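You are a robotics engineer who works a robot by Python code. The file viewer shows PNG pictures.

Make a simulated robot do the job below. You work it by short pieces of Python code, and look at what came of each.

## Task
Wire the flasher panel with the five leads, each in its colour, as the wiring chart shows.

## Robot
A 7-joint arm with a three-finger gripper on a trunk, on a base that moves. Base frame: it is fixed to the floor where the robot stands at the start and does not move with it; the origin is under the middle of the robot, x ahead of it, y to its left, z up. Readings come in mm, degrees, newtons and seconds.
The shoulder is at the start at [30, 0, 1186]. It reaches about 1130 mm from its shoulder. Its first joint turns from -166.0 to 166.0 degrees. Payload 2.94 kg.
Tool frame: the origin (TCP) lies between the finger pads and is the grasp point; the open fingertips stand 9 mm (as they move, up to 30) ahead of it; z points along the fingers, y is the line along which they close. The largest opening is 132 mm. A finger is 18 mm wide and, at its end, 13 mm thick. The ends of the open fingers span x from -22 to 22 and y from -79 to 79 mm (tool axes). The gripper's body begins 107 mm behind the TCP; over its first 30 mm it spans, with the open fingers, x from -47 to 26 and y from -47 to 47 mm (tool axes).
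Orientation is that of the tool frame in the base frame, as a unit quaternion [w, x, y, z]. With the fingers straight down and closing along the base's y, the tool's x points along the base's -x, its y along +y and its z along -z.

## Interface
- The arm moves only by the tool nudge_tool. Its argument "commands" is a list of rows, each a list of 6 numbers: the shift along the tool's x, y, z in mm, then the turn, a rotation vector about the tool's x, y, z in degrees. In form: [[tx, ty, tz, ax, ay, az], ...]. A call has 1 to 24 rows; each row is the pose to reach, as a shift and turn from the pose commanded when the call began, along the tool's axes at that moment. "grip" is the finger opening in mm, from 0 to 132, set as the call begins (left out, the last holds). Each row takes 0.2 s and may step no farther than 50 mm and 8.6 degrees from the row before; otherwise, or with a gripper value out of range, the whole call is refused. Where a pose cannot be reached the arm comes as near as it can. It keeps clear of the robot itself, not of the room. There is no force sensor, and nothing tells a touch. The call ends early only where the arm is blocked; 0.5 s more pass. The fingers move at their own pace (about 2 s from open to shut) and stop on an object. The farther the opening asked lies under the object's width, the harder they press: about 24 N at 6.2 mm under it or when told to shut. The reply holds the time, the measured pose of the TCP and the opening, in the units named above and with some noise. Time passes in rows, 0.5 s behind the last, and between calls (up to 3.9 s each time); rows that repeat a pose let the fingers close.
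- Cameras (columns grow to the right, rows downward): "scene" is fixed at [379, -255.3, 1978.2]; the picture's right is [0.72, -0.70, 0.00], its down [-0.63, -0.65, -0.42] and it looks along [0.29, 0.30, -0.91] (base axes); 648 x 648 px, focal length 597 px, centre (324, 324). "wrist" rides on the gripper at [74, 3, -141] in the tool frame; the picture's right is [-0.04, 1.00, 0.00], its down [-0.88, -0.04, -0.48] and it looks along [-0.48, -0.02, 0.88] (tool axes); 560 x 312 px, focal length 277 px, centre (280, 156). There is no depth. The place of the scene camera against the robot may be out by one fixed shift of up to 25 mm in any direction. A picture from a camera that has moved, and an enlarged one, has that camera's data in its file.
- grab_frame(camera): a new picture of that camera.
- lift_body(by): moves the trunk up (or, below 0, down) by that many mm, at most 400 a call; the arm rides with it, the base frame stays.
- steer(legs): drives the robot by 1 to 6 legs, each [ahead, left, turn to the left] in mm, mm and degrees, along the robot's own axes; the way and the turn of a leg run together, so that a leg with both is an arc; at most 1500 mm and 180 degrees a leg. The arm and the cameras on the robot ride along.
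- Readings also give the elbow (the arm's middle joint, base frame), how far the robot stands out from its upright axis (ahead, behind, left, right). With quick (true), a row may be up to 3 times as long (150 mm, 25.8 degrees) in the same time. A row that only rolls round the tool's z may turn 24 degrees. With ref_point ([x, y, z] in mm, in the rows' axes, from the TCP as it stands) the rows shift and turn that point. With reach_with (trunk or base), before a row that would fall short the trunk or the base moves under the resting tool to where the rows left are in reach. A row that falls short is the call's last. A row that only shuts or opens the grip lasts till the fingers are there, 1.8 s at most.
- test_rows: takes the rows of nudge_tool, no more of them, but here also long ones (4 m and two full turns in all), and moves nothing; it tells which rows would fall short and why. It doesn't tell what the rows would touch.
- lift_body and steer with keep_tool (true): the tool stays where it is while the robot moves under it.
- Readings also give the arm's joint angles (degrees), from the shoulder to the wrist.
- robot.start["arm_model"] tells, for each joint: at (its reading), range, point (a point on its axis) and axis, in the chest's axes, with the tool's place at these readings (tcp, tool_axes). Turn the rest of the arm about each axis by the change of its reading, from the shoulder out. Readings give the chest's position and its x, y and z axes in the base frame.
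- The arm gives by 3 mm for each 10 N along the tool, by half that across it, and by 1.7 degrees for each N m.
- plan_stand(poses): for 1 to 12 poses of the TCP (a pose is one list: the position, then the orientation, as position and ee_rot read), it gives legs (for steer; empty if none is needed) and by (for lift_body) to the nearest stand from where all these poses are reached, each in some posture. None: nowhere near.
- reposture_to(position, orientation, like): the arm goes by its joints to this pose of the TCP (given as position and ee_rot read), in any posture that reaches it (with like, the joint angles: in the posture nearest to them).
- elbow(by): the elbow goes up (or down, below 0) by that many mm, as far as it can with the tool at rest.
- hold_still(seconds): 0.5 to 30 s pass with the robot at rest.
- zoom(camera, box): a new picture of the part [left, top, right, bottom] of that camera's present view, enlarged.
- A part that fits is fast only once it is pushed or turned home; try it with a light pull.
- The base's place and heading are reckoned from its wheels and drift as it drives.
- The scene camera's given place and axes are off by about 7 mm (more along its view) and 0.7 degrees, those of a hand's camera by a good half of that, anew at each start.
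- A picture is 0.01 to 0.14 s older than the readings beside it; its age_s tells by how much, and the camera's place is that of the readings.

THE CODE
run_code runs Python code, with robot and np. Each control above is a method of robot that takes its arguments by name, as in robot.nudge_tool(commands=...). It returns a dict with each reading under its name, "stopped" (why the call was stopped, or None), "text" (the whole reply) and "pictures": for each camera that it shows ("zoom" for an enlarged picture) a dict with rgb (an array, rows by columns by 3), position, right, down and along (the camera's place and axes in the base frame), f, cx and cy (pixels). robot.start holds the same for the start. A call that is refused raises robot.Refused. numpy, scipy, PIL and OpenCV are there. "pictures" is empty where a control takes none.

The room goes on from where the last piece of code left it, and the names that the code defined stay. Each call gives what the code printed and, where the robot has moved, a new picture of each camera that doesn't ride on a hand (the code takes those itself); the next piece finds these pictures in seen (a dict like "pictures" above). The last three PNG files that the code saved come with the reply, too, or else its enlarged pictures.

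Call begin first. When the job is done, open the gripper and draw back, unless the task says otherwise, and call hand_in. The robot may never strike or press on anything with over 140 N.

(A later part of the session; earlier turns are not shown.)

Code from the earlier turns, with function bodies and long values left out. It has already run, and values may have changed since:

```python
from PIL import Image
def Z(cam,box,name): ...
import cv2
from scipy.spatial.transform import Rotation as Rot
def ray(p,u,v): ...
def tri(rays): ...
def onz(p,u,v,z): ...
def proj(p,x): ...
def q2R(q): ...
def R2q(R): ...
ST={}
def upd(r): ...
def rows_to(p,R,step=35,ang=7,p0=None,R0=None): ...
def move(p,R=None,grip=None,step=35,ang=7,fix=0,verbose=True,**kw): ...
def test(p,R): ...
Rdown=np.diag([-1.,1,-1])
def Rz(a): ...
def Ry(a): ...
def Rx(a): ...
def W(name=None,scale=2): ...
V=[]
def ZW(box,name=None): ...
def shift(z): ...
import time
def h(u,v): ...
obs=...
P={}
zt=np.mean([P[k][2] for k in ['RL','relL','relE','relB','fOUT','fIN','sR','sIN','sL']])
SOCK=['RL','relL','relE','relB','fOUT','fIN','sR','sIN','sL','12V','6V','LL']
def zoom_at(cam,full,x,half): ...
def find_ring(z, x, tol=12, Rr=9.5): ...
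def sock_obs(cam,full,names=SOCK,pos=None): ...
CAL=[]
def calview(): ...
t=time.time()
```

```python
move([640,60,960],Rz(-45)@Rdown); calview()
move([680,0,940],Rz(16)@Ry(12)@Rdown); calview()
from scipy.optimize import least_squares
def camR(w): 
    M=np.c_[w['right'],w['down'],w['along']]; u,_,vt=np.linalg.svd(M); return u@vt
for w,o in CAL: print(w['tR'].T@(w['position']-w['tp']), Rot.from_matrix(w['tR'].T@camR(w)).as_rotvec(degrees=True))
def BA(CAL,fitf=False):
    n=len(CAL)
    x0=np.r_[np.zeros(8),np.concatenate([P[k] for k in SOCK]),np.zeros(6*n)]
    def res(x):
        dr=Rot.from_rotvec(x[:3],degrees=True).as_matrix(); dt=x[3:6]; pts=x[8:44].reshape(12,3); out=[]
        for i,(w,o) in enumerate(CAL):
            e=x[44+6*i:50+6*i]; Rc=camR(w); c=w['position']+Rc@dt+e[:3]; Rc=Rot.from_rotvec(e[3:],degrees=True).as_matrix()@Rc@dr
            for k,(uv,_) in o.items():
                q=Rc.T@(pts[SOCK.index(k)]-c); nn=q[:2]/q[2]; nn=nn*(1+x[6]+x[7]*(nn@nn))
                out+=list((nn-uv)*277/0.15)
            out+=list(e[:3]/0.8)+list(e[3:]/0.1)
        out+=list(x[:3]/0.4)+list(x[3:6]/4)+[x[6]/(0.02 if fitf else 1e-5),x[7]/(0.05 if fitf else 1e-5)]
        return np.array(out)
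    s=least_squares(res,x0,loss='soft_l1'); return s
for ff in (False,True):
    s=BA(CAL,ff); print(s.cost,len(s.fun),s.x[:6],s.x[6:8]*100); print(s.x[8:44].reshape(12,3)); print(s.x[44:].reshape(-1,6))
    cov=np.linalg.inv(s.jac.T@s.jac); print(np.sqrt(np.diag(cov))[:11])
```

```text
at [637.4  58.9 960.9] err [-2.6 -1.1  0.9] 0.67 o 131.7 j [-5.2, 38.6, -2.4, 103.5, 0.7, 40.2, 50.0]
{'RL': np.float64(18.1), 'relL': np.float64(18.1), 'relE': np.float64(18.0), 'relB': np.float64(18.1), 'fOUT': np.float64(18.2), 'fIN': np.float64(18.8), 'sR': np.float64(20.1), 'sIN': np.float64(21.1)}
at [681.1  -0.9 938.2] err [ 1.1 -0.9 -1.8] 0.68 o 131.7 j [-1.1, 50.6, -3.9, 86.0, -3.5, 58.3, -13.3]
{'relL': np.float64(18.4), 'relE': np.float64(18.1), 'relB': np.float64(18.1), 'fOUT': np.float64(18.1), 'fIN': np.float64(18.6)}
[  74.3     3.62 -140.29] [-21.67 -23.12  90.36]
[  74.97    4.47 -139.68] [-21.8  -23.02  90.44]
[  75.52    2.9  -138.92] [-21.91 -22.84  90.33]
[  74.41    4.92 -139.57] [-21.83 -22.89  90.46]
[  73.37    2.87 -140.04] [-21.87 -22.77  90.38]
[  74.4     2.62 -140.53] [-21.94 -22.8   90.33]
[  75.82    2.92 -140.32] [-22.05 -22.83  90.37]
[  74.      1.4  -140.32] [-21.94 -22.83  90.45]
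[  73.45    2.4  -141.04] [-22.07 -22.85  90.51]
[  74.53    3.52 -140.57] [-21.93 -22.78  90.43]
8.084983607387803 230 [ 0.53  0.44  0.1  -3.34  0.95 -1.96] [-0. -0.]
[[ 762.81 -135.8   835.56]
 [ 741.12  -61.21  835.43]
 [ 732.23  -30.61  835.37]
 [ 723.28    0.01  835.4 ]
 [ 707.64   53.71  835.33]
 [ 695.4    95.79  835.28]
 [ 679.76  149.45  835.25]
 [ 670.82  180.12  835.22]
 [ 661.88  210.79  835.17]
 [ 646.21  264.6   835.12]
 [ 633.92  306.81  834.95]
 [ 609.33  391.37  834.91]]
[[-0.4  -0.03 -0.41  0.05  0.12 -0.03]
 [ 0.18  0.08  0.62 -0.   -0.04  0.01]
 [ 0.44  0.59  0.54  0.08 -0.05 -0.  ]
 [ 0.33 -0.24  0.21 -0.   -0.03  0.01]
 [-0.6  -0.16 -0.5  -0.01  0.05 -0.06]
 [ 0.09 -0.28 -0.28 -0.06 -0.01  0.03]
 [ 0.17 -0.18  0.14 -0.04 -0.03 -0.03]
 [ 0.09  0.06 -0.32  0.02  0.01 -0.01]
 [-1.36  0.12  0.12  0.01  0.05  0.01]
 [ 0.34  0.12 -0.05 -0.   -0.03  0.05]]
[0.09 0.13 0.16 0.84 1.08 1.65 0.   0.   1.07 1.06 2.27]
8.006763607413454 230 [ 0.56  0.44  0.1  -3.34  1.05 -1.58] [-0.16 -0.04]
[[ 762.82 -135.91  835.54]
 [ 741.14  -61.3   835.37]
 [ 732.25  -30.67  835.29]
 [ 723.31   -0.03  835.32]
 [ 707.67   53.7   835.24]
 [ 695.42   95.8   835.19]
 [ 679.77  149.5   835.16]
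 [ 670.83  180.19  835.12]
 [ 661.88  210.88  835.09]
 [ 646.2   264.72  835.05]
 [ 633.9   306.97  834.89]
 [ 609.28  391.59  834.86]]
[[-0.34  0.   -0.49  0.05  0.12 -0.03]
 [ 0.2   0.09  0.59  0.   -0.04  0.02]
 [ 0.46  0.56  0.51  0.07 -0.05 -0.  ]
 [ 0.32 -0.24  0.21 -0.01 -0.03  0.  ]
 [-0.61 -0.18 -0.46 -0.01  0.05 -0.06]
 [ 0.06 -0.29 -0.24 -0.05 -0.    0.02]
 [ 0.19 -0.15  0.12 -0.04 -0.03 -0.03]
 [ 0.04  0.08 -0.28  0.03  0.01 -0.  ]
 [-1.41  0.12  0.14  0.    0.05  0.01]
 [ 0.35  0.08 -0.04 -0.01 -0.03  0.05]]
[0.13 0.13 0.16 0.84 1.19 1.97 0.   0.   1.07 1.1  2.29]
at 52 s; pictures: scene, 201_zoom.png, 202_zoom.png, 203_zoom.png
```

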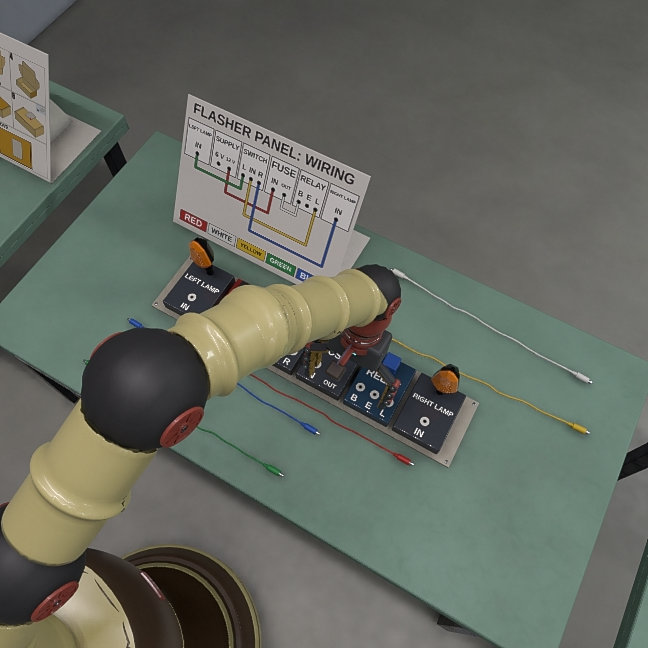

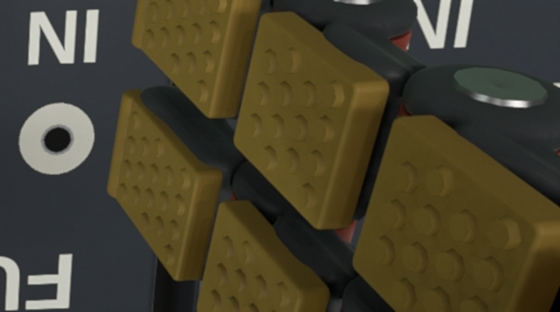

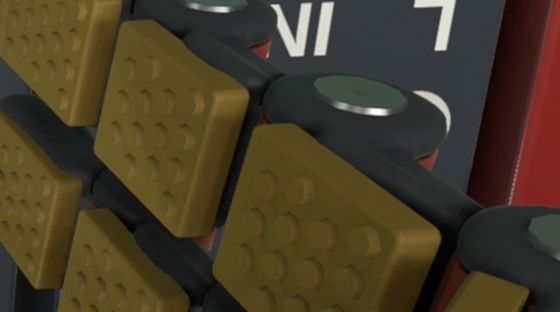

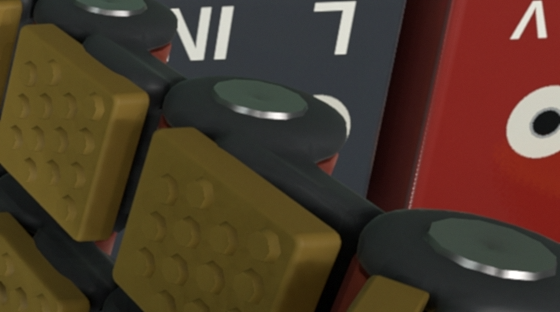

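```python
s=BA(CAL,False)
HE_R=Rot.from_rotvec(s.x[:3],degrees=True).as_matrix(); HE_t=s.x[3:6].copy()
for i,k in enumerate(SOCK): P[k]=s.x[8+3*i:11+3*i].copy()
d=P['LL']-P['RL']; YAW=np.degrees(np.arctan2(-d[0],d[1])); F=Rz(YAW); print(YAW)
for k in SOCK: print(k,F.T@P[k])
def fixcam(w):
    w=dict(w); Rc=camR(w); w['position']=w['position']+Rc@HE_t; Rc=Rc@HE_R
    w['right'],w['down'],w['along']=Rc.T; return w
# camera in tool frame
Ct=np.mean([w['tR'].T@(fixcam(w)['position']-w['tp']) for w,o in CAL],axis=0)
CR=Rot.from_matrix([w['tR'].T@camR(fixcam(w)) for w,o in CAL]).mean().as_matrix()
print(Ct,CR)
def toolcam(z):
    z=dict(z); z['position']=Ct.copy(); z['right'],z['down'],z['along']=CR.T; return z
def fp(x,y,z): return F@np.array([x,y,z],float)
for k in ['gtipR','btipR','rtipR','ytipL']: print(k,F.T@P[k])
move(fp(520,-150,940),F@Rdown,grip=60)
move(fp(480,-140,860),F@Rdown)
upd(robot.hold_still(seconds=0.5))
w1=fixcam(W('a.png'))
zA=fixcam(zoom_at('wrist',w1,fp(477,-135,807),39)); Image.fromarray(zA['rgb']).resize((1120,624),Image.LANCZOS).save('b.png')
```

```text
16.23302050920939
RL [ 694.44 -343.63  835.56]
relL [ 694.46 -265.95  835.43]
relE [ 694.48 -234.08  835.37]
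relB [ 694.45 -202.18  835.4 ]
fOUT [ 694.45 -146.25  835.33]
fIN [ 694.45 -102.43  835.28]
sR [694.43 -46.53 835.25]
sIN [694.43 -14.58 835.22]
sL [694.41  17.36 835.17]
12V [694.41  73.41 835.12]
6V [694.41 117.37 834.95]
LL [694.44 205.43 834.91]
[  74.72   -0.16 -142.3 ] [[-0.04 -0.88 -0.47]
 [ 1.   -0.04 -0.01]
 [-0.01 -0.47  0.88]]
gtipR [ 478.41 -156.34  803.96]
btipR [ 583.03 -176.24  806.14]
rtipR [ 621.17 -363.7   806.65]
ytipL [ 837.6  -155.71  806.95]
at [543.3   2.4 941.5] err [2.1  1.06 1.5 ] 0.27 o 60.2 j [-0.2, 28.7, 5.1, 116.3, 0.0, 29.9, -16.0]
at [499.1  -0.6 858.9] err [-0.9  -0.36 -1.1 ] 0.27 o 60.2 j [0.1, 33.1, 11.1, 119.4, -0.1, 16.4, -16.2]
at 55 s; pictures: scene, a.png, b.png
```

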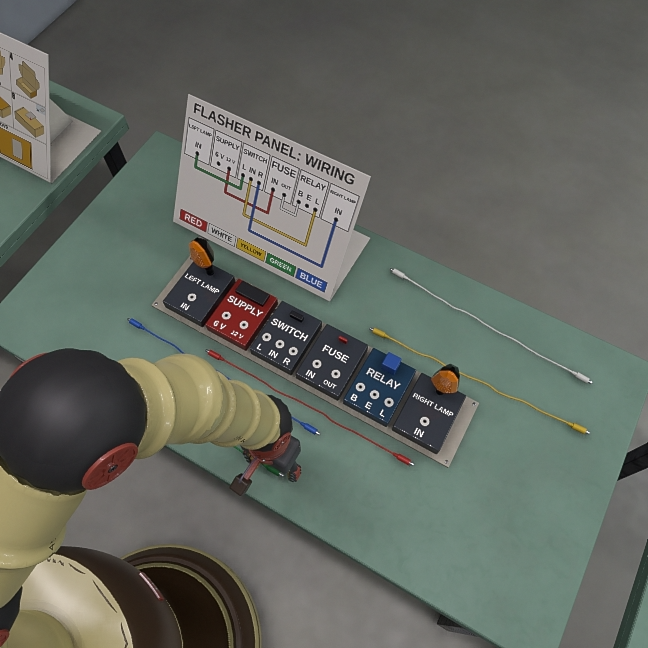

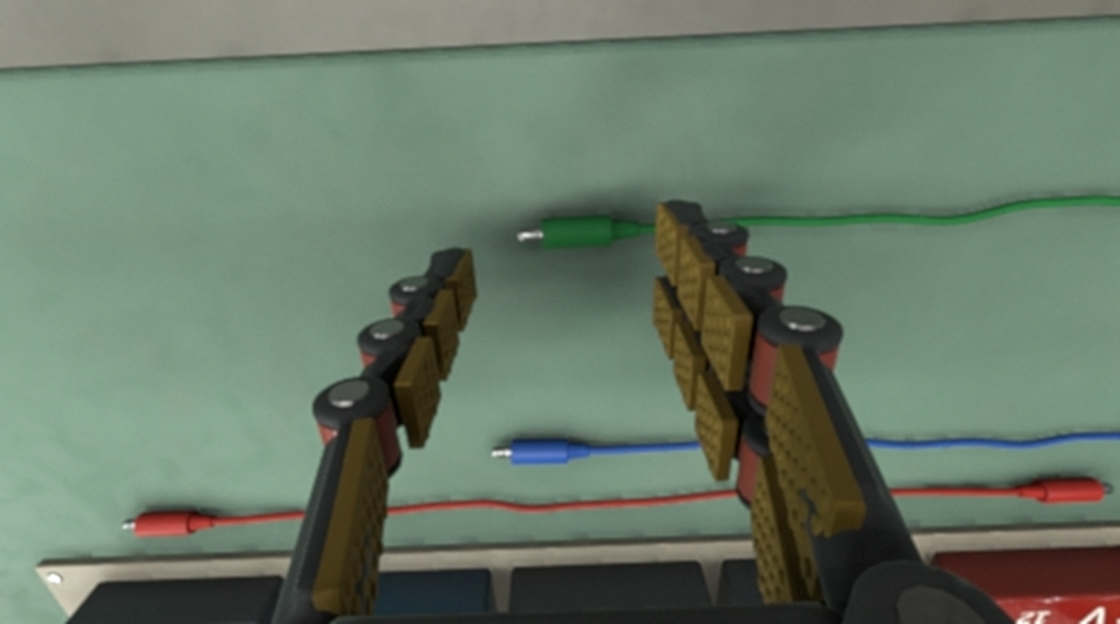

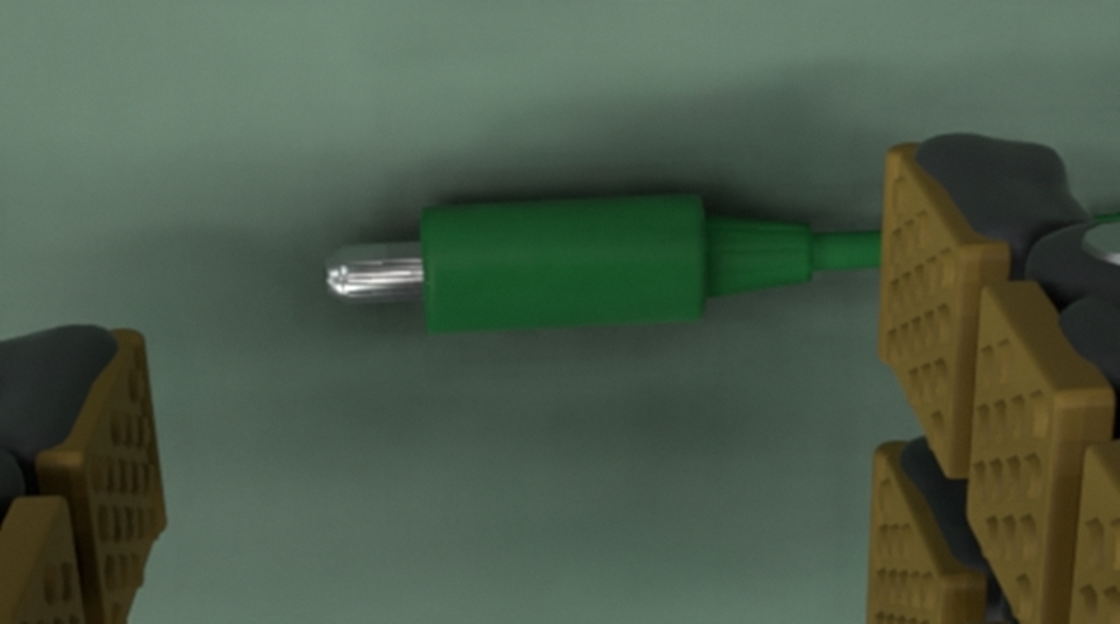

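```python
def G(z,u,v,zz=806,sc=2): return F.T@onz(z,u/sc,v/sc,zz)
for n,(u,v) in dict(tip=(325,276),sh1=(422,209),sh2=(427,332),r1=(703,196),r2=(706,319),e1=(811,226),e2=(813,279),pin1=(400,243),pin2=(402,302),c1=(860,232),c2=(861,269)).items(): print(n,G(zA,u,v))
def ony(z,u,v,y,sc=2):
    o,d=ray(toolcam(z),u/sc,v/sc); return o+d*(y-o[1])/d[1]
for n,(u,v,y) in dict(a=(888,150,30),b=(880,357,30),c=(876,449,30),d=(968,250,30),e=(950,475,30),f=(143,335,-30),g=(166,525,-30),h=(80,455,-30)).items(): print(n,ony(zA,u,v,y))
zB=ZW([180,85,400,208]); Image.fromarray(zB['rgb']).resize((1120,624),Image.LANCZOS).save('a.png')
move(fp(480,-140,900),F@Rdown,grip=12)
upd(robot.hold_still(seconds=1.5)); print(ST['o'])
zC=ZW([210,85,350,163]); Image.fromarray(zC['rgb']).resize((1120,624),Image.LANCZOS).save('b.png')
```

```text
tip [ 473.11 -156.49  806.  ]
sh1 [ 467.06 -147.1   806.  ]
sh2 [ 479.08 -147.32  806.  ]
r1 [ 466.97 -121.31  806.  ]
r2 [ 478.96 -121.01  806.  ]
e1 [ 470.28 -111.34  806.  ]
e2 [ 475.44 -111.03  806.  ]
pin1 [ 470.22 -149.32  806.  ]
pin2 [ 475.99 -149.49  806.  ]
c1 [ 471.06 -106.8   806.  ]
c2 [ 474.66 -106.58  806.  ]
a [21.85 30.   28.52]
b [ 4.41 30.   28.14]
c [-3.95 30.   28.18]
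d [24.59 30.   -2.98]
e [ 7.56 30.   -1.61]
f [ 10.27 -30.    24.95]
g [ -6.7  -30.    24.72]
h [ 13.19 -30.    -4.68]
at [500.1  -1.5 901.5] err [ 0.1  -1.26  1.5 ] 0.47 o 12.6 j [0.1, 28.4, 9.6, 120.9, -0.8, 20.5, -15.6]
12.6
at 58 s; pictures: scene, a.png, b.png
```

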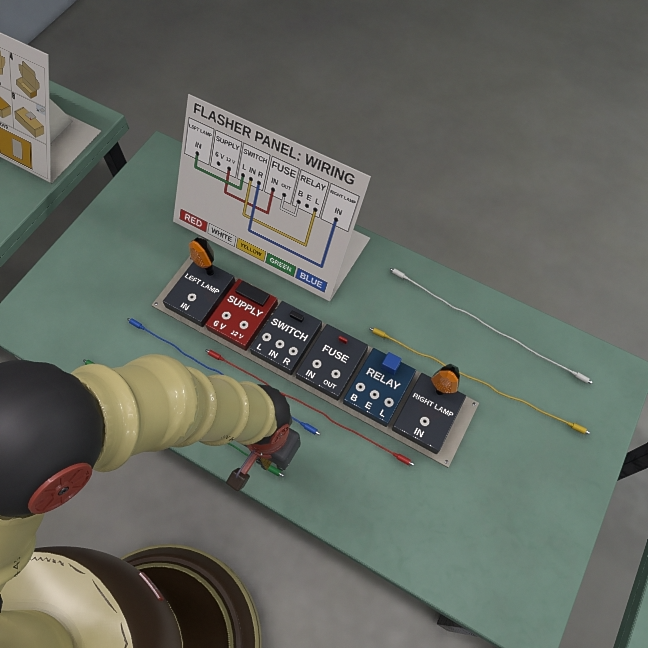

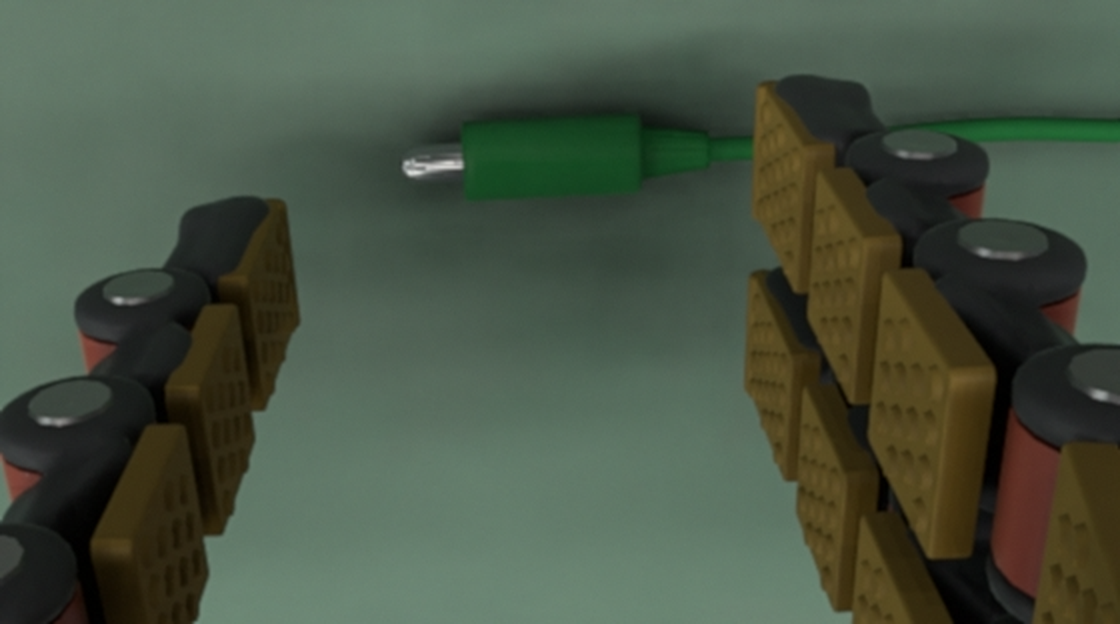

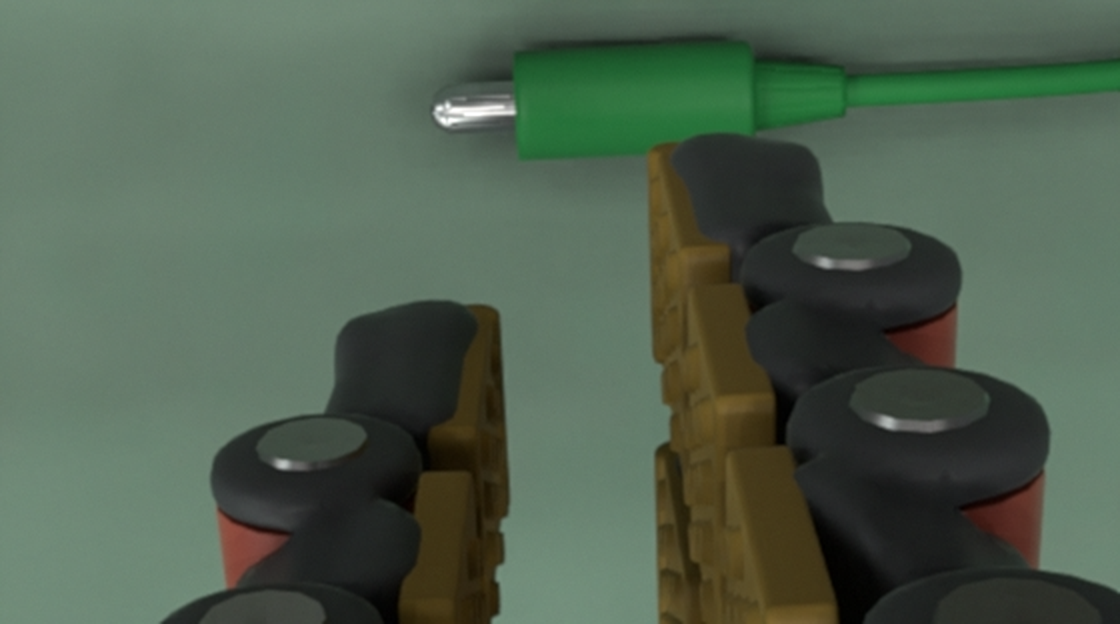

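```python
AM=robot.start['arm_model']; q0=np.array(AM['at']); AX=np.array(AM['axis']); AX/=np.linalg.norm(AX,axis=1)[:,None]; PT=np.array(AM['point']); LIM=np.array(AM['range'])
T0R=np.array(AM['tool_axes']).T; T0p=np.array(AM['tcp'])
def fk(q,pts=False):
    R=np.eye(3); t=np.zeros(3); js=[]
    for i in range(7):
        js.append(R@PT[i]+t)
        Ri=Rot.from_rotvec(AX[i]*np.radians(q[i]-q0[i])).as_matrix()
        t=R@(PT[i]-Ri@PT[i])+t; R=R@Ri
    return (R@T0p+t,R@T0R,np.array(js)) if pts else (R@T0p+t,R@T0R)
def chest():
    r=ST['r']; return np.array(r['chest position']),np.array(r['chest axes']).T
cp,cR=chest(); p,R=fk(ST['r']['joint angles']); print(cp+cR@p,ST['p'],cR@R-ST['R'])
def ik(p,R,qs,cp=None,cR=None):
    if cp is None: cp,cR=chest()
    pl=cR.T@(np.array(p)-cp); Rl=cR.T@R; qs=np.array(qs,float)
    def res(q):
        a,b=fk(q); return np.r_[a-pl,Rot.from_matrix(b.T@Rl).as_rotvec(degrees=True)*5,(q[2]-15)*0.02]
    s=least_squares(res,np.clip(qs,LIM[:,0]+.1,LIM[:,1]-.1),bounds=(LIM[:,0],LIM[:,1])); return s.x,np.linalg.norm(s.fun[:6])
def Rins(psi,tilt=5):  # tool z forward (yaw psi from panel normal), camera up
    return F@Rz(psi)@Ry(tilt)@np.array([[0,0,1.],[0,-1,0],[1,0,0]])
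print(Rins(0,0))
for k in ['RL','relL','relB','fIN','sIN','12V','LL']:
    for psi in (-25,0,25):
        R=Rins(psi); p=P[k]+[0,0,26]-R[:,2]*23
        out=[]
        for qs in ([0,30,10,110,120,70,0],[0,30,10,110,-120,70,0],[0,30,10,110,0,-70,160],[0,30,10,110,0,-70,-160]):
            q,e=ik(p,R,qs)
            if e<1: out.append(np.round(q).astype(int).tolist())
        print(k,psi,out)
```

```text
[498.24  -1.59 904.48] [500.2  -1.5 901.4] [[ 0.   -0.    0.01]
 [-0.   -0.    0.  ]
 [-0.01 -0.    0.  ]]
[[ 0.    0.28  0.96]
 [ 0.   -0.96  0.28]
 [ 1.    0.    0.  ]]
RL -25 []
RL 0 [[26, 64, 15, 96, 138, 82, 3], [26, 46, 51, 72, -43, -77, -172]]
RL 25 [[33, 68, 15, 78, 104, 80, 19], [33, 68, 15, 78, -76, -80, -161]]
relL -25 []
relL 0 [[18, 63, 15, 104, 146, 87, -1], [18, 32, 76, 59, -36, -74, -172]]
relL 25 [[27, 66, 15, 88, 110, 81, 11], [27, 66, 15, 88, -70, -81, -169]]
relB -25 []
relB 0 [[11, 63, 15, 108, 153, 91, -3], [11, 21, 94, 48, -29, -71, -172]]
relB 25 [[22, 64, 15, 95, 116, 83, 5], [22, 55, 34, 82, -64, -81, -172]]
fIN -25 [[-20, 63, 15, 111, -151, 93, 5]]
fIN 0 []
fIN 25 [[12, 63, 15, 103, 127, 86, -1], [12, 37, 65, 68, -54, -79, -172]]
sIN -25 [[-32, 63, 15, 109, -139, 90, 5], [-32, 25, 85, 58, 42, -76, 172]]
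sIN 0 []
sIN 25 [[2, 63, 15, 108, 137, 90, -4], [2, 27, 82, 59, -44, -77, -172]]
12V -25 [[-43, 63, 15, 104, -128, 87, 2], [-43, 35, 68, 67, 53, -79, 172]]
12V 0 []
12V 25 [[-10, 63, 15, 111, 149, 93, -5]]
LL -25 [[-56, 65, 15, 93, -114, 82, -7], [-56, 60, 25, 87, 66, -81, 172]]
LL 0 [[-46, 63, 15, 107, -150, 90, 3], [-46, 24, 89, 51, 31, -72, 172]]
LL 25 []
at 58 s; pictures: none, as the robot has not moved
```

```python
move(fp(480,-140,1000),F@Rdown)
Sc=robot.start['pictures']['scene']
# side view: tool y toward the scene camera
Rside=Rz(0)@np.array([[-1,0,0],[0,0,-1.],[0,-1,0]])  # x=-X, y=-Z, z=-Y
print(np.linalg.det(Rside))
print(test([600,-330,1300],Rside))
move([560,-200,1200],Rdown)
move([600,-330,1300],Rside)
upd(robot.hold_still(seconds=0.5))
Sn=robot.grab_frame(camera='scene')['pictures']['scene']
zS=zoom_at('scene',Sn,ST['p']-ST['R'][:,2]*140,190); Image.fromarray(zS['rgb']).resize((1296,1296),Image.LANCZOS).save('a.png')
```

```text
at [500.5  -0.9 999.8] err [ 0.5  -0.66 -0.2 ] 0.49 o 12.6 j [0.5, 19.1, 5.6, 122.2, 0.7, 32.7, -17.3]
1.0
every row is in reach
at [ 560.8 -202.3 1198.6] err [ 0.8 -2.3 -1.4] 0.28 o 12.6 j [20.9, 19.5, -4.5, 101.0, 0.0, 64.0, -21.2]
at [ 598.6 -326.5 1297.8] err [-1.4  3.5 -2.2] 0.16 o 12.6 j [6.0, 25.4, 6.2, 104.1, -94.2, 86.0, 45.8]
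at 67 s; pictures: scene, a.png
```

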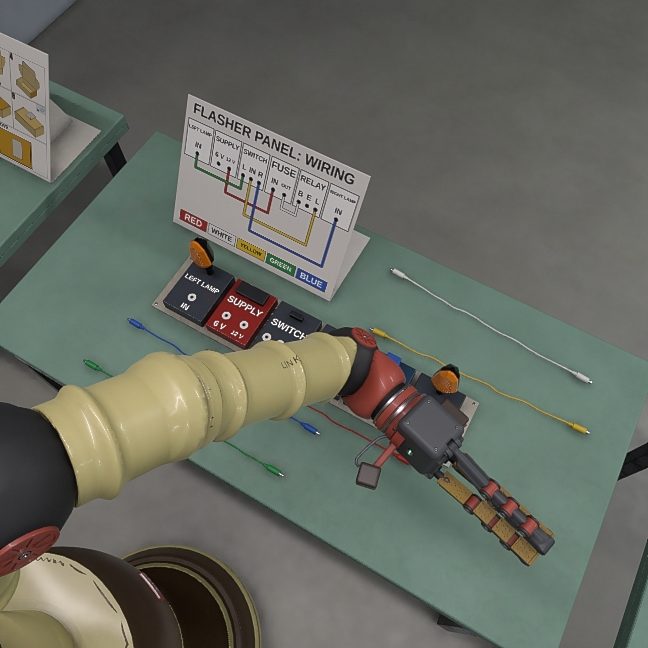

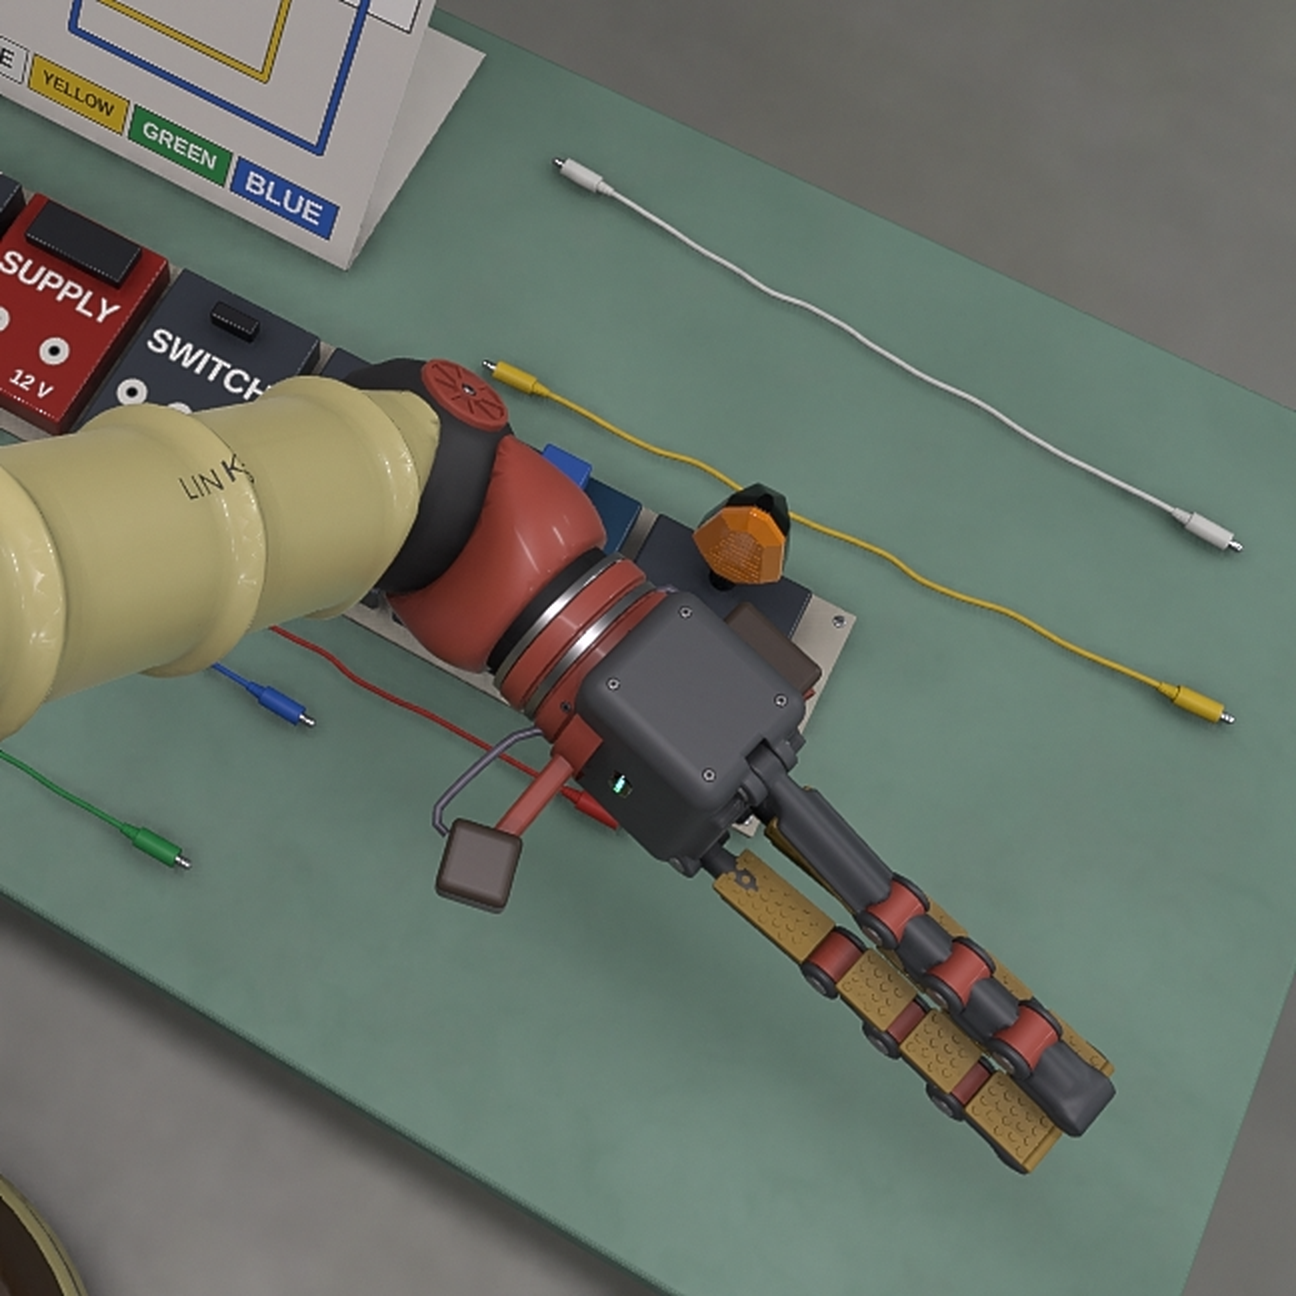

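```python
c=np.array([600,-230,1320.]); yv=c-Sc['position']; yv/=np.linalg.norm(yv)
zv=np.array([0,-1,0.]); zv-=yv*(zv@yv); zv/=np.linalg.norm(zv); R=np.c_[np.cross(yv,zv),yv,zv]
move(c+zv*100,R); upd(robot.hold_still(seconds=0.5))
Sn=robot.grab_frame(camera='scene')['pictures']['scene']
zS=zoom_at('scene',Sn,ST['p']-ST['R'][:,2]*130,190); 
def ontool(z,u,v,y=0,sc=2):
    o,d=ray(z,u/sc,v/sc); o=ST['R'].T@(o-ST['p']); d=ST['R'].T@d; return o+d*(y-o[1])/d[1]
# rectified picture in tool x-z plane, 3 px/mm
def rectify(z,orig,ex,ey,nx,ny,s):
    X,Y=np.meshgrid((np.arange(nx)+.5)/s,(np.arange(ny)+.5)/s); Pw=orig+X[...,None]*ex+Y[...,None]*ey-z['position']
    dz=Pw@z['along']; U=z['cx']+z['f']*(Pw@z['right'])/dz-.5; Vv=z['cy']+z['f']*(Pw@z['down'])/dz-.5
    return cv2.remap(z['rgb'],U.astype(np.float32),Vv.astype(np.float32),cv2.INTER_CUBIC)
im=rectify(zS,ST['p']+ST['R']@[120,0,-340],ST['R'][:,2],-ST['R'][:,0],1200,660,3); Image.fromarray(im).save('a.png')
zS2=zoom_at('scene',Sn,ST['p']-ST['R'][:,2]*20,70); 
im=rectify(zS2,ST['p']+ST['R']@[50,0,-90],ST['R'][:,2],-ST['R'][:,0],1120,800,8); Image.fromarray(im).save('b.png')
SIDE=(zS2,ST['p'].copy(),ST['R'].copy())
```

```text
at [ 602.2 -330.7 1318.7] err [ 1.04 -0.77  2.15] 0.29 o 12.6 j [6.4, 23.0, 6.2, 102.9, -93.3, 83.7, 60.8]
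at 69 s; pictures: scene, a.png, b.png
```

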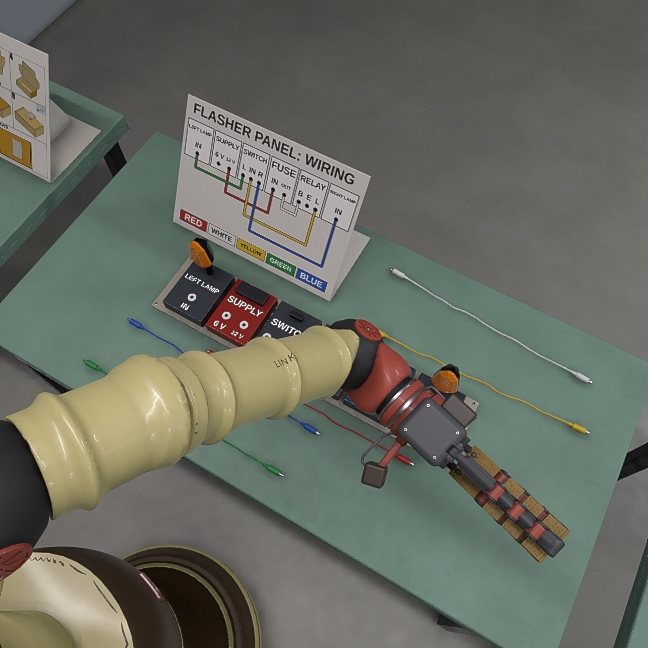

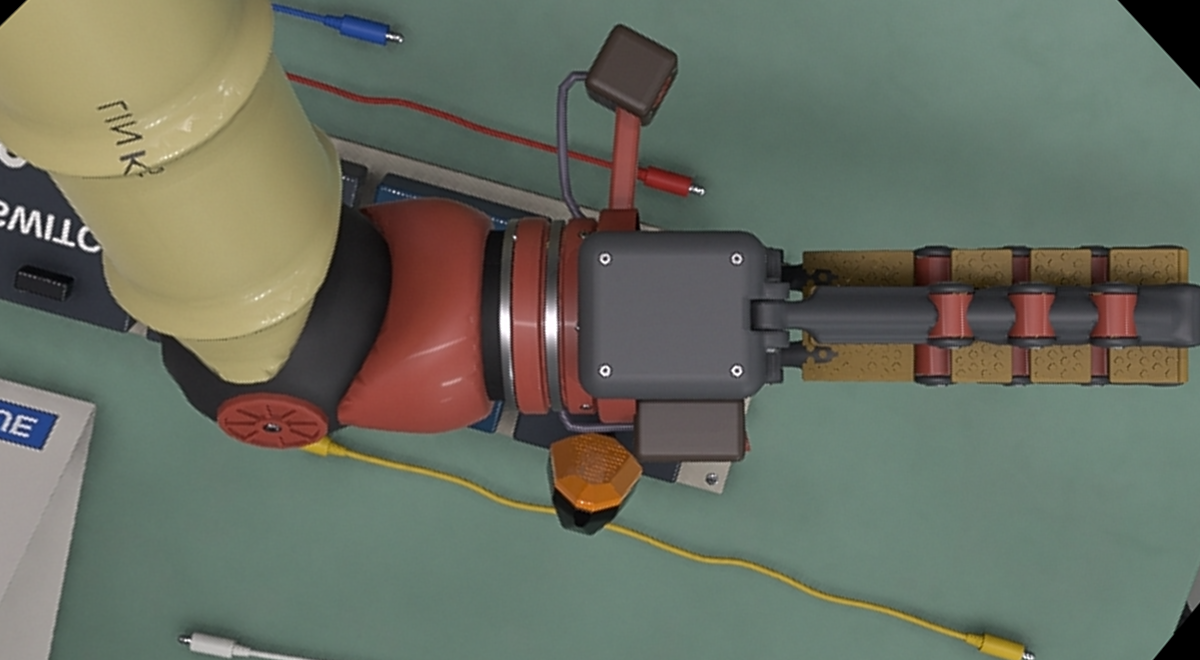

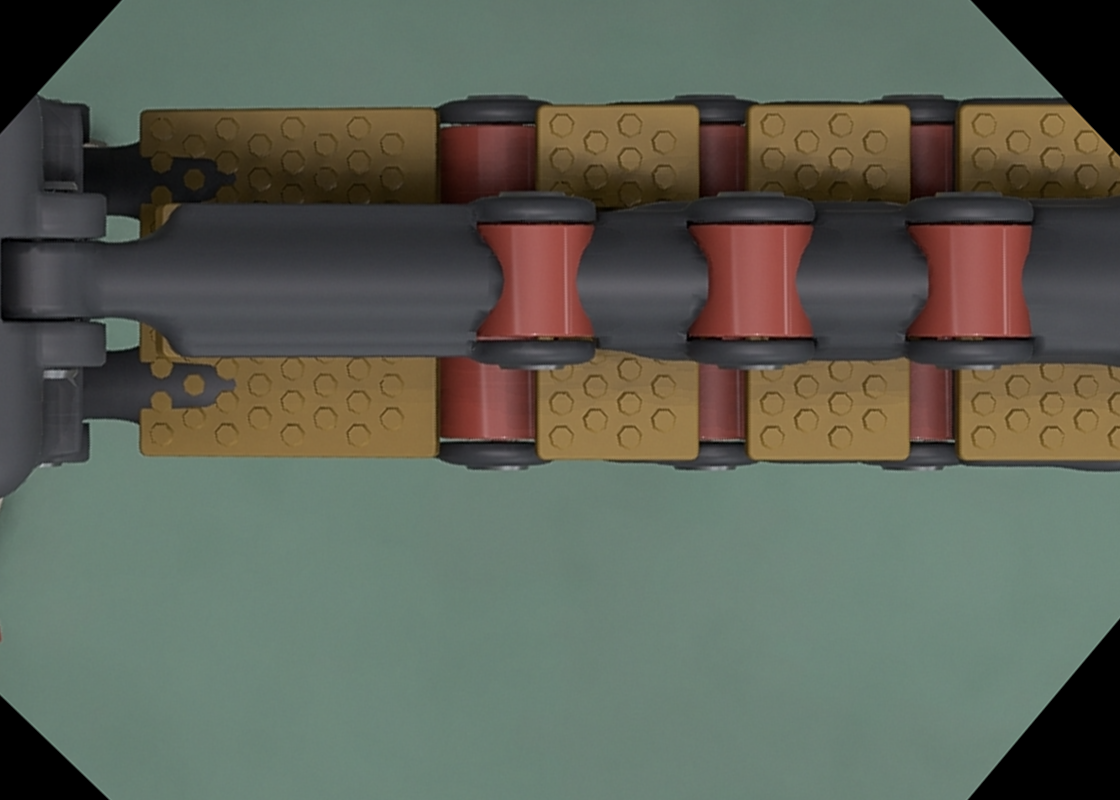

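```python
# scene calibration: sockets from the start picture + fingertip corners + green plug
def px_of_tool(zp,X,Y,s,orig_t):
    z,p,R=zp; return (proj(z,p+R@(np.array(orig_t)+np.array([-Y/s,0,X/s])))-[z['cx'],z['cy']])/z['f']
corr=[]
for (X,Y,xt) in [(1188,250,22),(1188,383,-22)]:
    corr.append((SIDE[1]+SIDE[2]@[xt,6.3,29],px_of_tool(SIDE,X,Y,3,[120,0,-340]),1.5))
move([500,-330,1250],Rz(-30)@Rdown)
move([350,-400,1200],Rz(-30)@Rdown)
Sn=robot.grab_frame(camera='scene')['pictures']['scene']
rough={'RL':(424,421),'relL':(389,402),'relE':(374,395),'relB':(360,387),'fOUT':(336,374),'fIN':(317,364),'sR':(293,351),'sIN':(280,344),'sL':(267,337),'12V':(244,325),'6V':(227,315),'LL':(192,297)}
pos={k:onz(Sn,*rough[k],835) for k in SOCK}
o=sock_obs('scene',Sn,pos=pos); print(len(o))
for k,(uv,_) in o.items(): corr.append((P[k],uv,0.3))
zg=robot.zoom(camera='scene',box=[230,420,338,528])['pictures']['zoom']; Image.fromarray(zg['rgb']).save('a.png')
```

```text
at [ 501.4 -331.3 1248.7] err [ 1.4 -1.3 -1.3] 0.4 o 12.6 j [35.3, 17.4, -2.5, 94.1, 0.1, 70.6, -5.6]
at [ 349.6 -399.9 1200.2] err [-0.4  0.1  0.2] 0.31 o 12.6 j [51.6, 9.7, 2.1, 106.0, 0.1, 62.2, -21.3]
12
at 74 s; pictures: scene, a.png
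```

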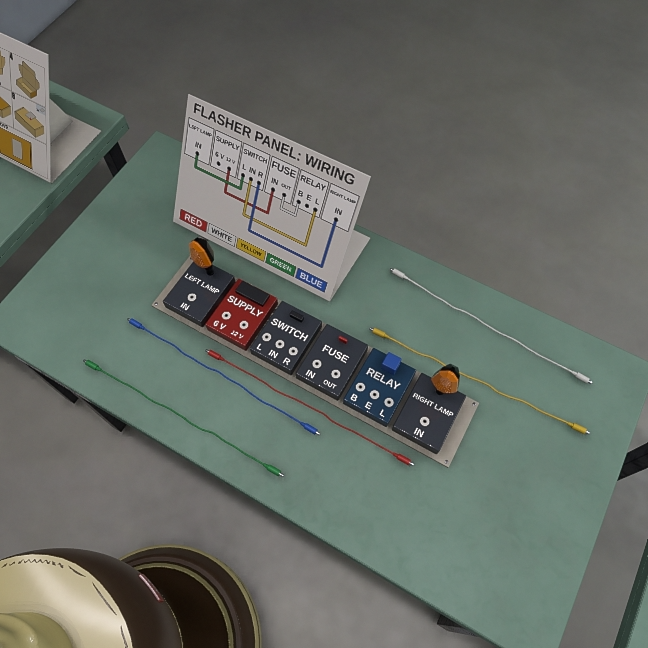

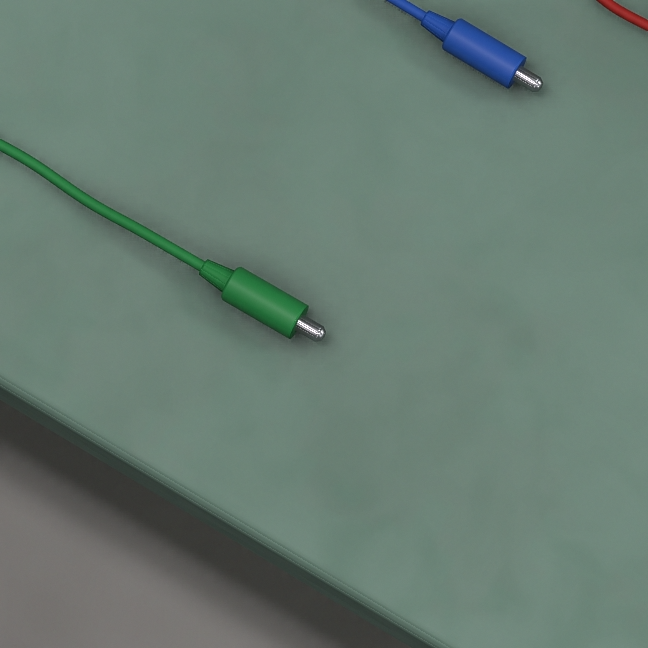

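```python
corr2=corr+[(fp(473.1,-156.5,806),(np.array([326,335])-[zg['cx'],zg['cy']])/zg['f'],0.6)]
R0=camR(Sn)
def res(x):
    Rc=R0@Rot.from_rotvec(x[:3],degrees=True).as_matrix(); c=Sn['position']+x[3:]; out=[]
    for X,uv,sg in corr2:
        q=Rc.T@(X-c); out+=list((q[:2]/q[2]-uv)*q[2]/sg)
    return np.r_[out,x[:3]/0.7,x[3:]/15]
s=least_squares(res,np.zeros(6)); print(s.x,s.fun)
SC_R=R0@Rot.from_rotvec(s.x[:3],degrees=True).as_matrix(); SC_p=Sn['position']+s.x[3:]
def fixs(z):
    z=dict(z); z['position']=SC_p.copy(); z['right'],z['down'],z['along']=SC_R.T; return z
def SZ(x,half,name=None,size=None):
    z=fixs(zoom_at('scene',fixs(Sn),x,half))
    if name:
        im=Image.fromarray(z['rgb']); 
        if size: im=im.resize((size,size),Image.LANCZOS)
        im.save(name)
    return z
def topmap(name='m.png',x0=400,x1=1060,y0=-720,y1=400,zz=806,s=1.25,grid=100):
    nx,ny=int((y1-y0)*s),int((x1-x0)*s); acc=np.zeros((ny,nx,3),np.uint8)
    cs=np.array([proj(fixs(Sn),fp(a,b,zz)) for a in (x0,x1) for b in (y0,y1)]); l,t=np.clip(cs.min(0),0,648); r_,b_=np.clip(cs.max(0),0,648)
    T=216
    for a in np.arange(l,r_,T-8):
        for b in np.arange(t,b_,T-8):
            a_,b2=int(min(a,648-T)),int(min(b,648-T))
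            z=fixs(robot.zoom(camera='scene',box=[a_,b2,a_+T,b2+T])['pictures']['zoom'])
            im=rectify(z,fp(x1,y1,zz),-F[:,1],-F[:,0],nx,ny,s); z2=dict(z); z2['rgb']=np.full_like(z['rgb'],255); m=rectify(z2,fp(x1,y1,zz),-F[:,1],-F[:,0],nx,ny,s)[...,0]
            m=cv2.erode((m>250).astype(np.uint8),np.ones((5,5)))>0; acc[m]=im[m]
    acc=np.ascontiguousarray(acc)
    for y in range(int(np.ceil(y0/grid))*grid,y1,grid):
        X=int((y1-y)*s); cv2.putText(acc,str(y),(X+2,12),0,0.45,(255,255,0),1)
        for x in range(int(np.ceil(x0/grid))*grid,x1,grid): cv2.drawMarker(acc,(X,int((x1-x)*s)),(255,255,0),0,7,1)
    for x in range(int(np.ceil(x0/grid))*grid,x1,grid): cv2.putText(acc,str(x),(2,int((x1-x)*s)),0,0.45,(255,255,0),1)
    Image.fromarray(acc).save(name)
topmap()
```

```text
[  0.46   0.06  -0.04  15.63  22.08 -16.13] [ 0.52  0.55  0.76  0.16 -0.32 -0.44 -0.2  -0.36 -0.03 -0.24 -0.05 -0.26 -0.06 -0.16  0.1  -0.11  0.07 -0.02  0.13 -0.04  0.22  0.03  0.31  0.12
  0.21  0.22  0.33  0.21 -1.95  1.75  0.65  0.09 -0.06  1.04  1.47 -1.08]
at 74 s; pictures: m.png
```

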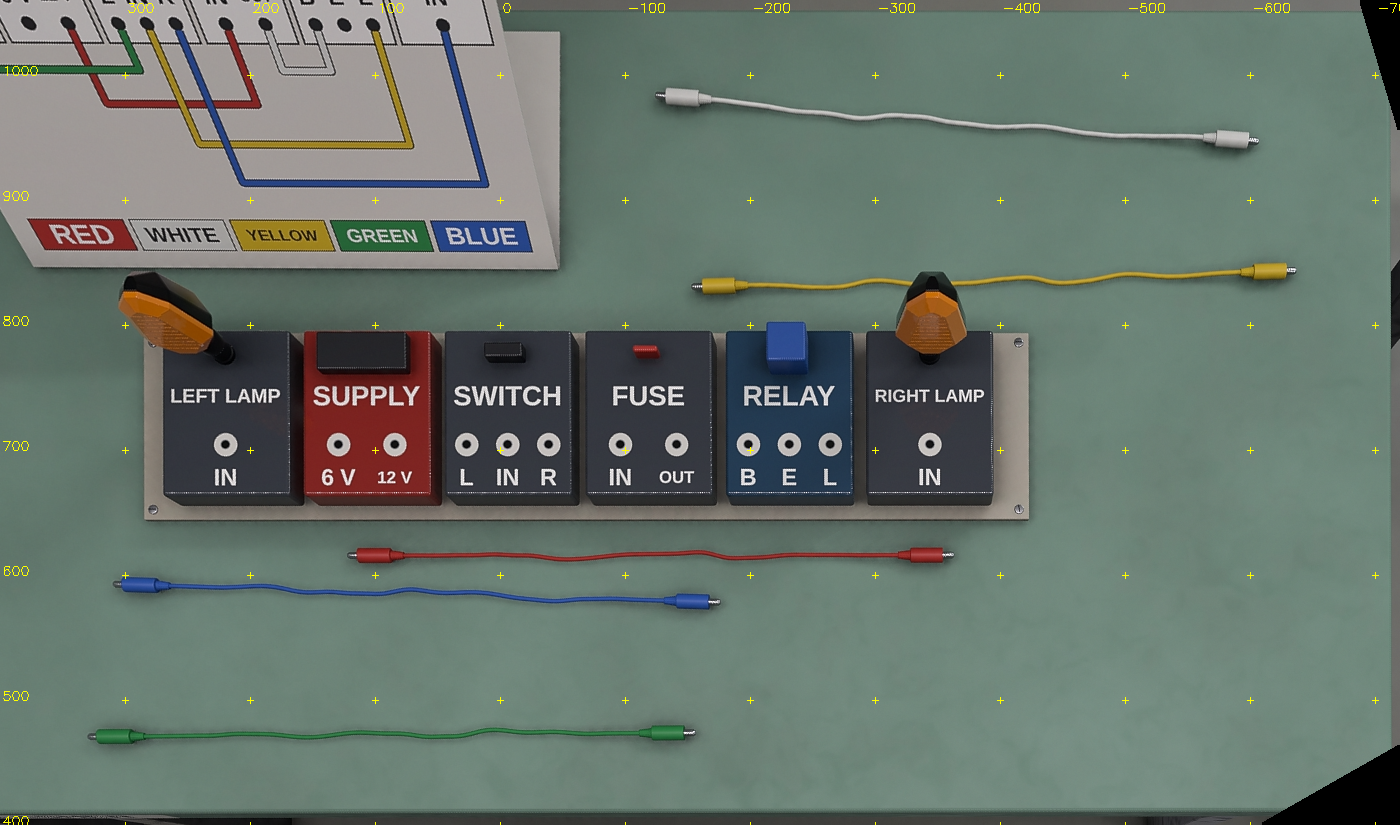

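```python
CM={'p':ST['p'].copy(),'R':ST['R'].copy(),'v':1.0}
def fuse(dist,rot,free=True):
    CM['v']+=(0.004*dist)**2+(0.015*rot)**2+0.03
    if free:
        k=CM['v']/(CM['v']+1.0); CM['p']=CM['p']+k*(ST['p']-CM['p']); CM['v']*=(1-k)
        kr=0.6 if rot>5 else 0.3
        CM['R']=CM['R']@Rot.from_rotvec(kr*Rot.from_matrix(CM['R'].T@ST['R']).as_rotvec()).as_matrix()
def resync(): CM.update(p=ST['p'].copy(),R=ST['R'].copy(),v=1.0)
def path(poses,grip=None,step=30,ang=6,free=True,hold=1,verbose=True):
    # poses: list of (p,R) way points in the base frame
    seq=[]; p0,R0=CM['p'],CM['R']
    for p,R in poses:
        p=np.array(p,float); rv=Rot.from_matrix(R0.T@R).as_rotvec(degrees=True)
        n=int(max(1,np.ceil(np.linalg.norm(p-p0)/step),np.ceil(np.linalg.norm(rv)/ang)))
        for i in range(1,n+1): seq.append((p0+(p-p0)*i/n,R0@Rot.from_rotvec(rv*i/n,degrees=True).as_matrix()))
        p0,R0=p,R
    seq+= [seq[-1]]*hold
    while seq:
        part,seq=seq[:24],seq[24:]
        rows=[[float(x) for x in np.r_[CM['R'].T@(p-CM['p']),Rot.from_matrix(CM['R'].T@R).as_rotvec(degrees=True)]] for p,R in part]
        a=dict(commands=rows)
        if grip is not None: a['grip']=float(grip); grip=None
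        r=upd(robot.nudge_tool(**a))
        CM['p'],CM['R']=part[-1][0].copy(),part[-1][1].copy()
        e=ST['p']-CM['p']; ea=np.linalg.norm(Rot.from_matrix(ST['R'].T@CM['R']).as_rotvec(degrees=True))
        if r['stopped'] or np.linalg.norm(e)>9 or ea>3:
            print(r['text']); resync(); raise RuntimeError('fell short %s %.1f'%(e,ea))
        fuse(np.linalg.norm(rows[-1][:3]),np.linalg.norm(rows[-1][3:]),free)
    if verbose: print('at',F.T@ST['p'],'err',F.T@e,round(ea,2),'o',ST['o'],'j',r['joint angles'])
    return r
def go(p,R=None,**k): return path([(p,CM['R'] if R is None else R)],**k)
def rel(d,**k): return go(CM['p']+F@np.array(d,float),**k)
def Rpick(a,th=3):
    # a: direction of the pin in panel axes (deg from x' toward y'); pin toward tool -x, fingers lean toward the pin by th
    return F@Rz(a)@Ry(-th)@Rdown
print(F.T@Rpick(90))
go(fp(530,-200,950),Rpick(-90,3),grip=20)
go(fp(545,-175,850),Rpick(-90,3))
go(fp(545,-175,836),Rpick(-90,3))
w=fixcam(W('a.png'))
```

```text
[[-0.   -1.    0.  ]
 [-1.    0.    0.05]
 [-0.05  0.   -1.  ]]
at [ 528.95 -197.23  949.5 ] err [-1.05  2.77 -0.5 ] 0.37 o 20.4 j [3.0, 23.3, 17.0, 107.0, -5.6, 31.4, 75.2]
at [ 544.92 -173.86  851.  ] err [-0.08  1.14  1.  ] 0.37 o 20.4 j [0.1, 32.6, 21.4, 102.0, -7.7, 23.0, 80.5]
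at [ 545.1  -174.33  836.  ] err [0.1  0.67 0.  ] 0.26 o 20.4 j [0.3, 34.2, 21.8, 101.0, -7.1, 22.3, 80.2]
at 81 s; pictures: scene, a.png
```

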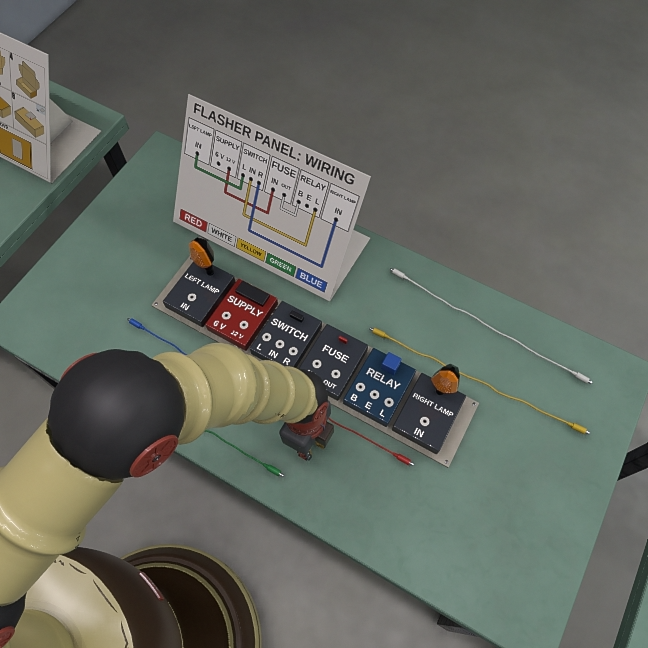

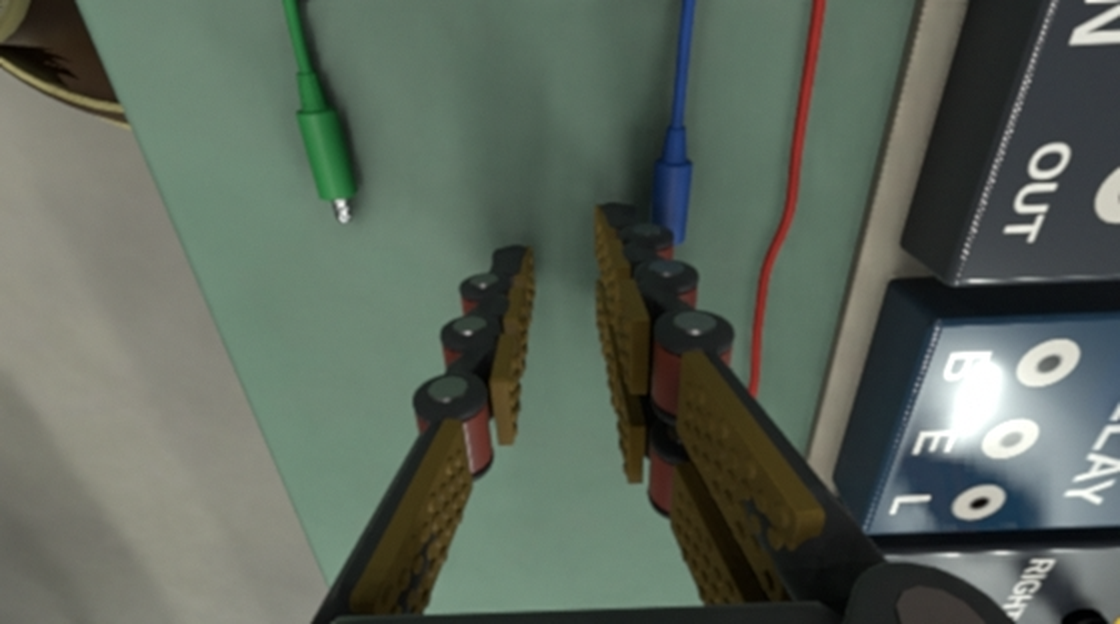

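```python
rel([-10,0,0])
boxes=[[130,40,220,130],[470,150,560,240]]
def grabs(): return [ZW(b) for b in boxes]
def gray(z): return cv2.cvtColor(z['rgb'],cv2.COLOR_RGB2GRAY).astype(np.float32)
def track(za,zb,u,v,hw=45):
    a=gray(za); b=gray(zb); t=a[v-hw:v+hw,u-hw:u+hw]; m=cv2.matchTemplate(b,t,cv2.TM_CCOEFF_NORMED); _,mx,_,(x,y)=cv2.minMaxLoc(m)
    def sp(l,c,r): return 0.5*(l-r)/(l-2*c+r)
    return np.array([x+hw+sp(m[y,x-1],m[y,x],m[y,x+1]),y+hw+sp(m[y-1,x],m[y,x],m[y+1,x])]),mx
g0=grabs(); print([ (g['rgb'].shape,g['f'],g['cx'],g['cy']) for g in g0])
Image.fromarray(np.hstack([g['rgb'] for g in g0])).save('a.png')
```

```text
at [ 535.89 -175.19  838.2 ] err [ 0.86 -0.43  2.2 ] 0.18 o 20.4 j [0.6, 33.2, 22.4, 102.3, -7.4, 21.3, 80.2]
[((312, 560, 3), 960.0, 644.0, 402.1), ((312, 560, 3), 960.0, -410.7, 20.8)]
at 81 s; pictures: scene, a.png
```

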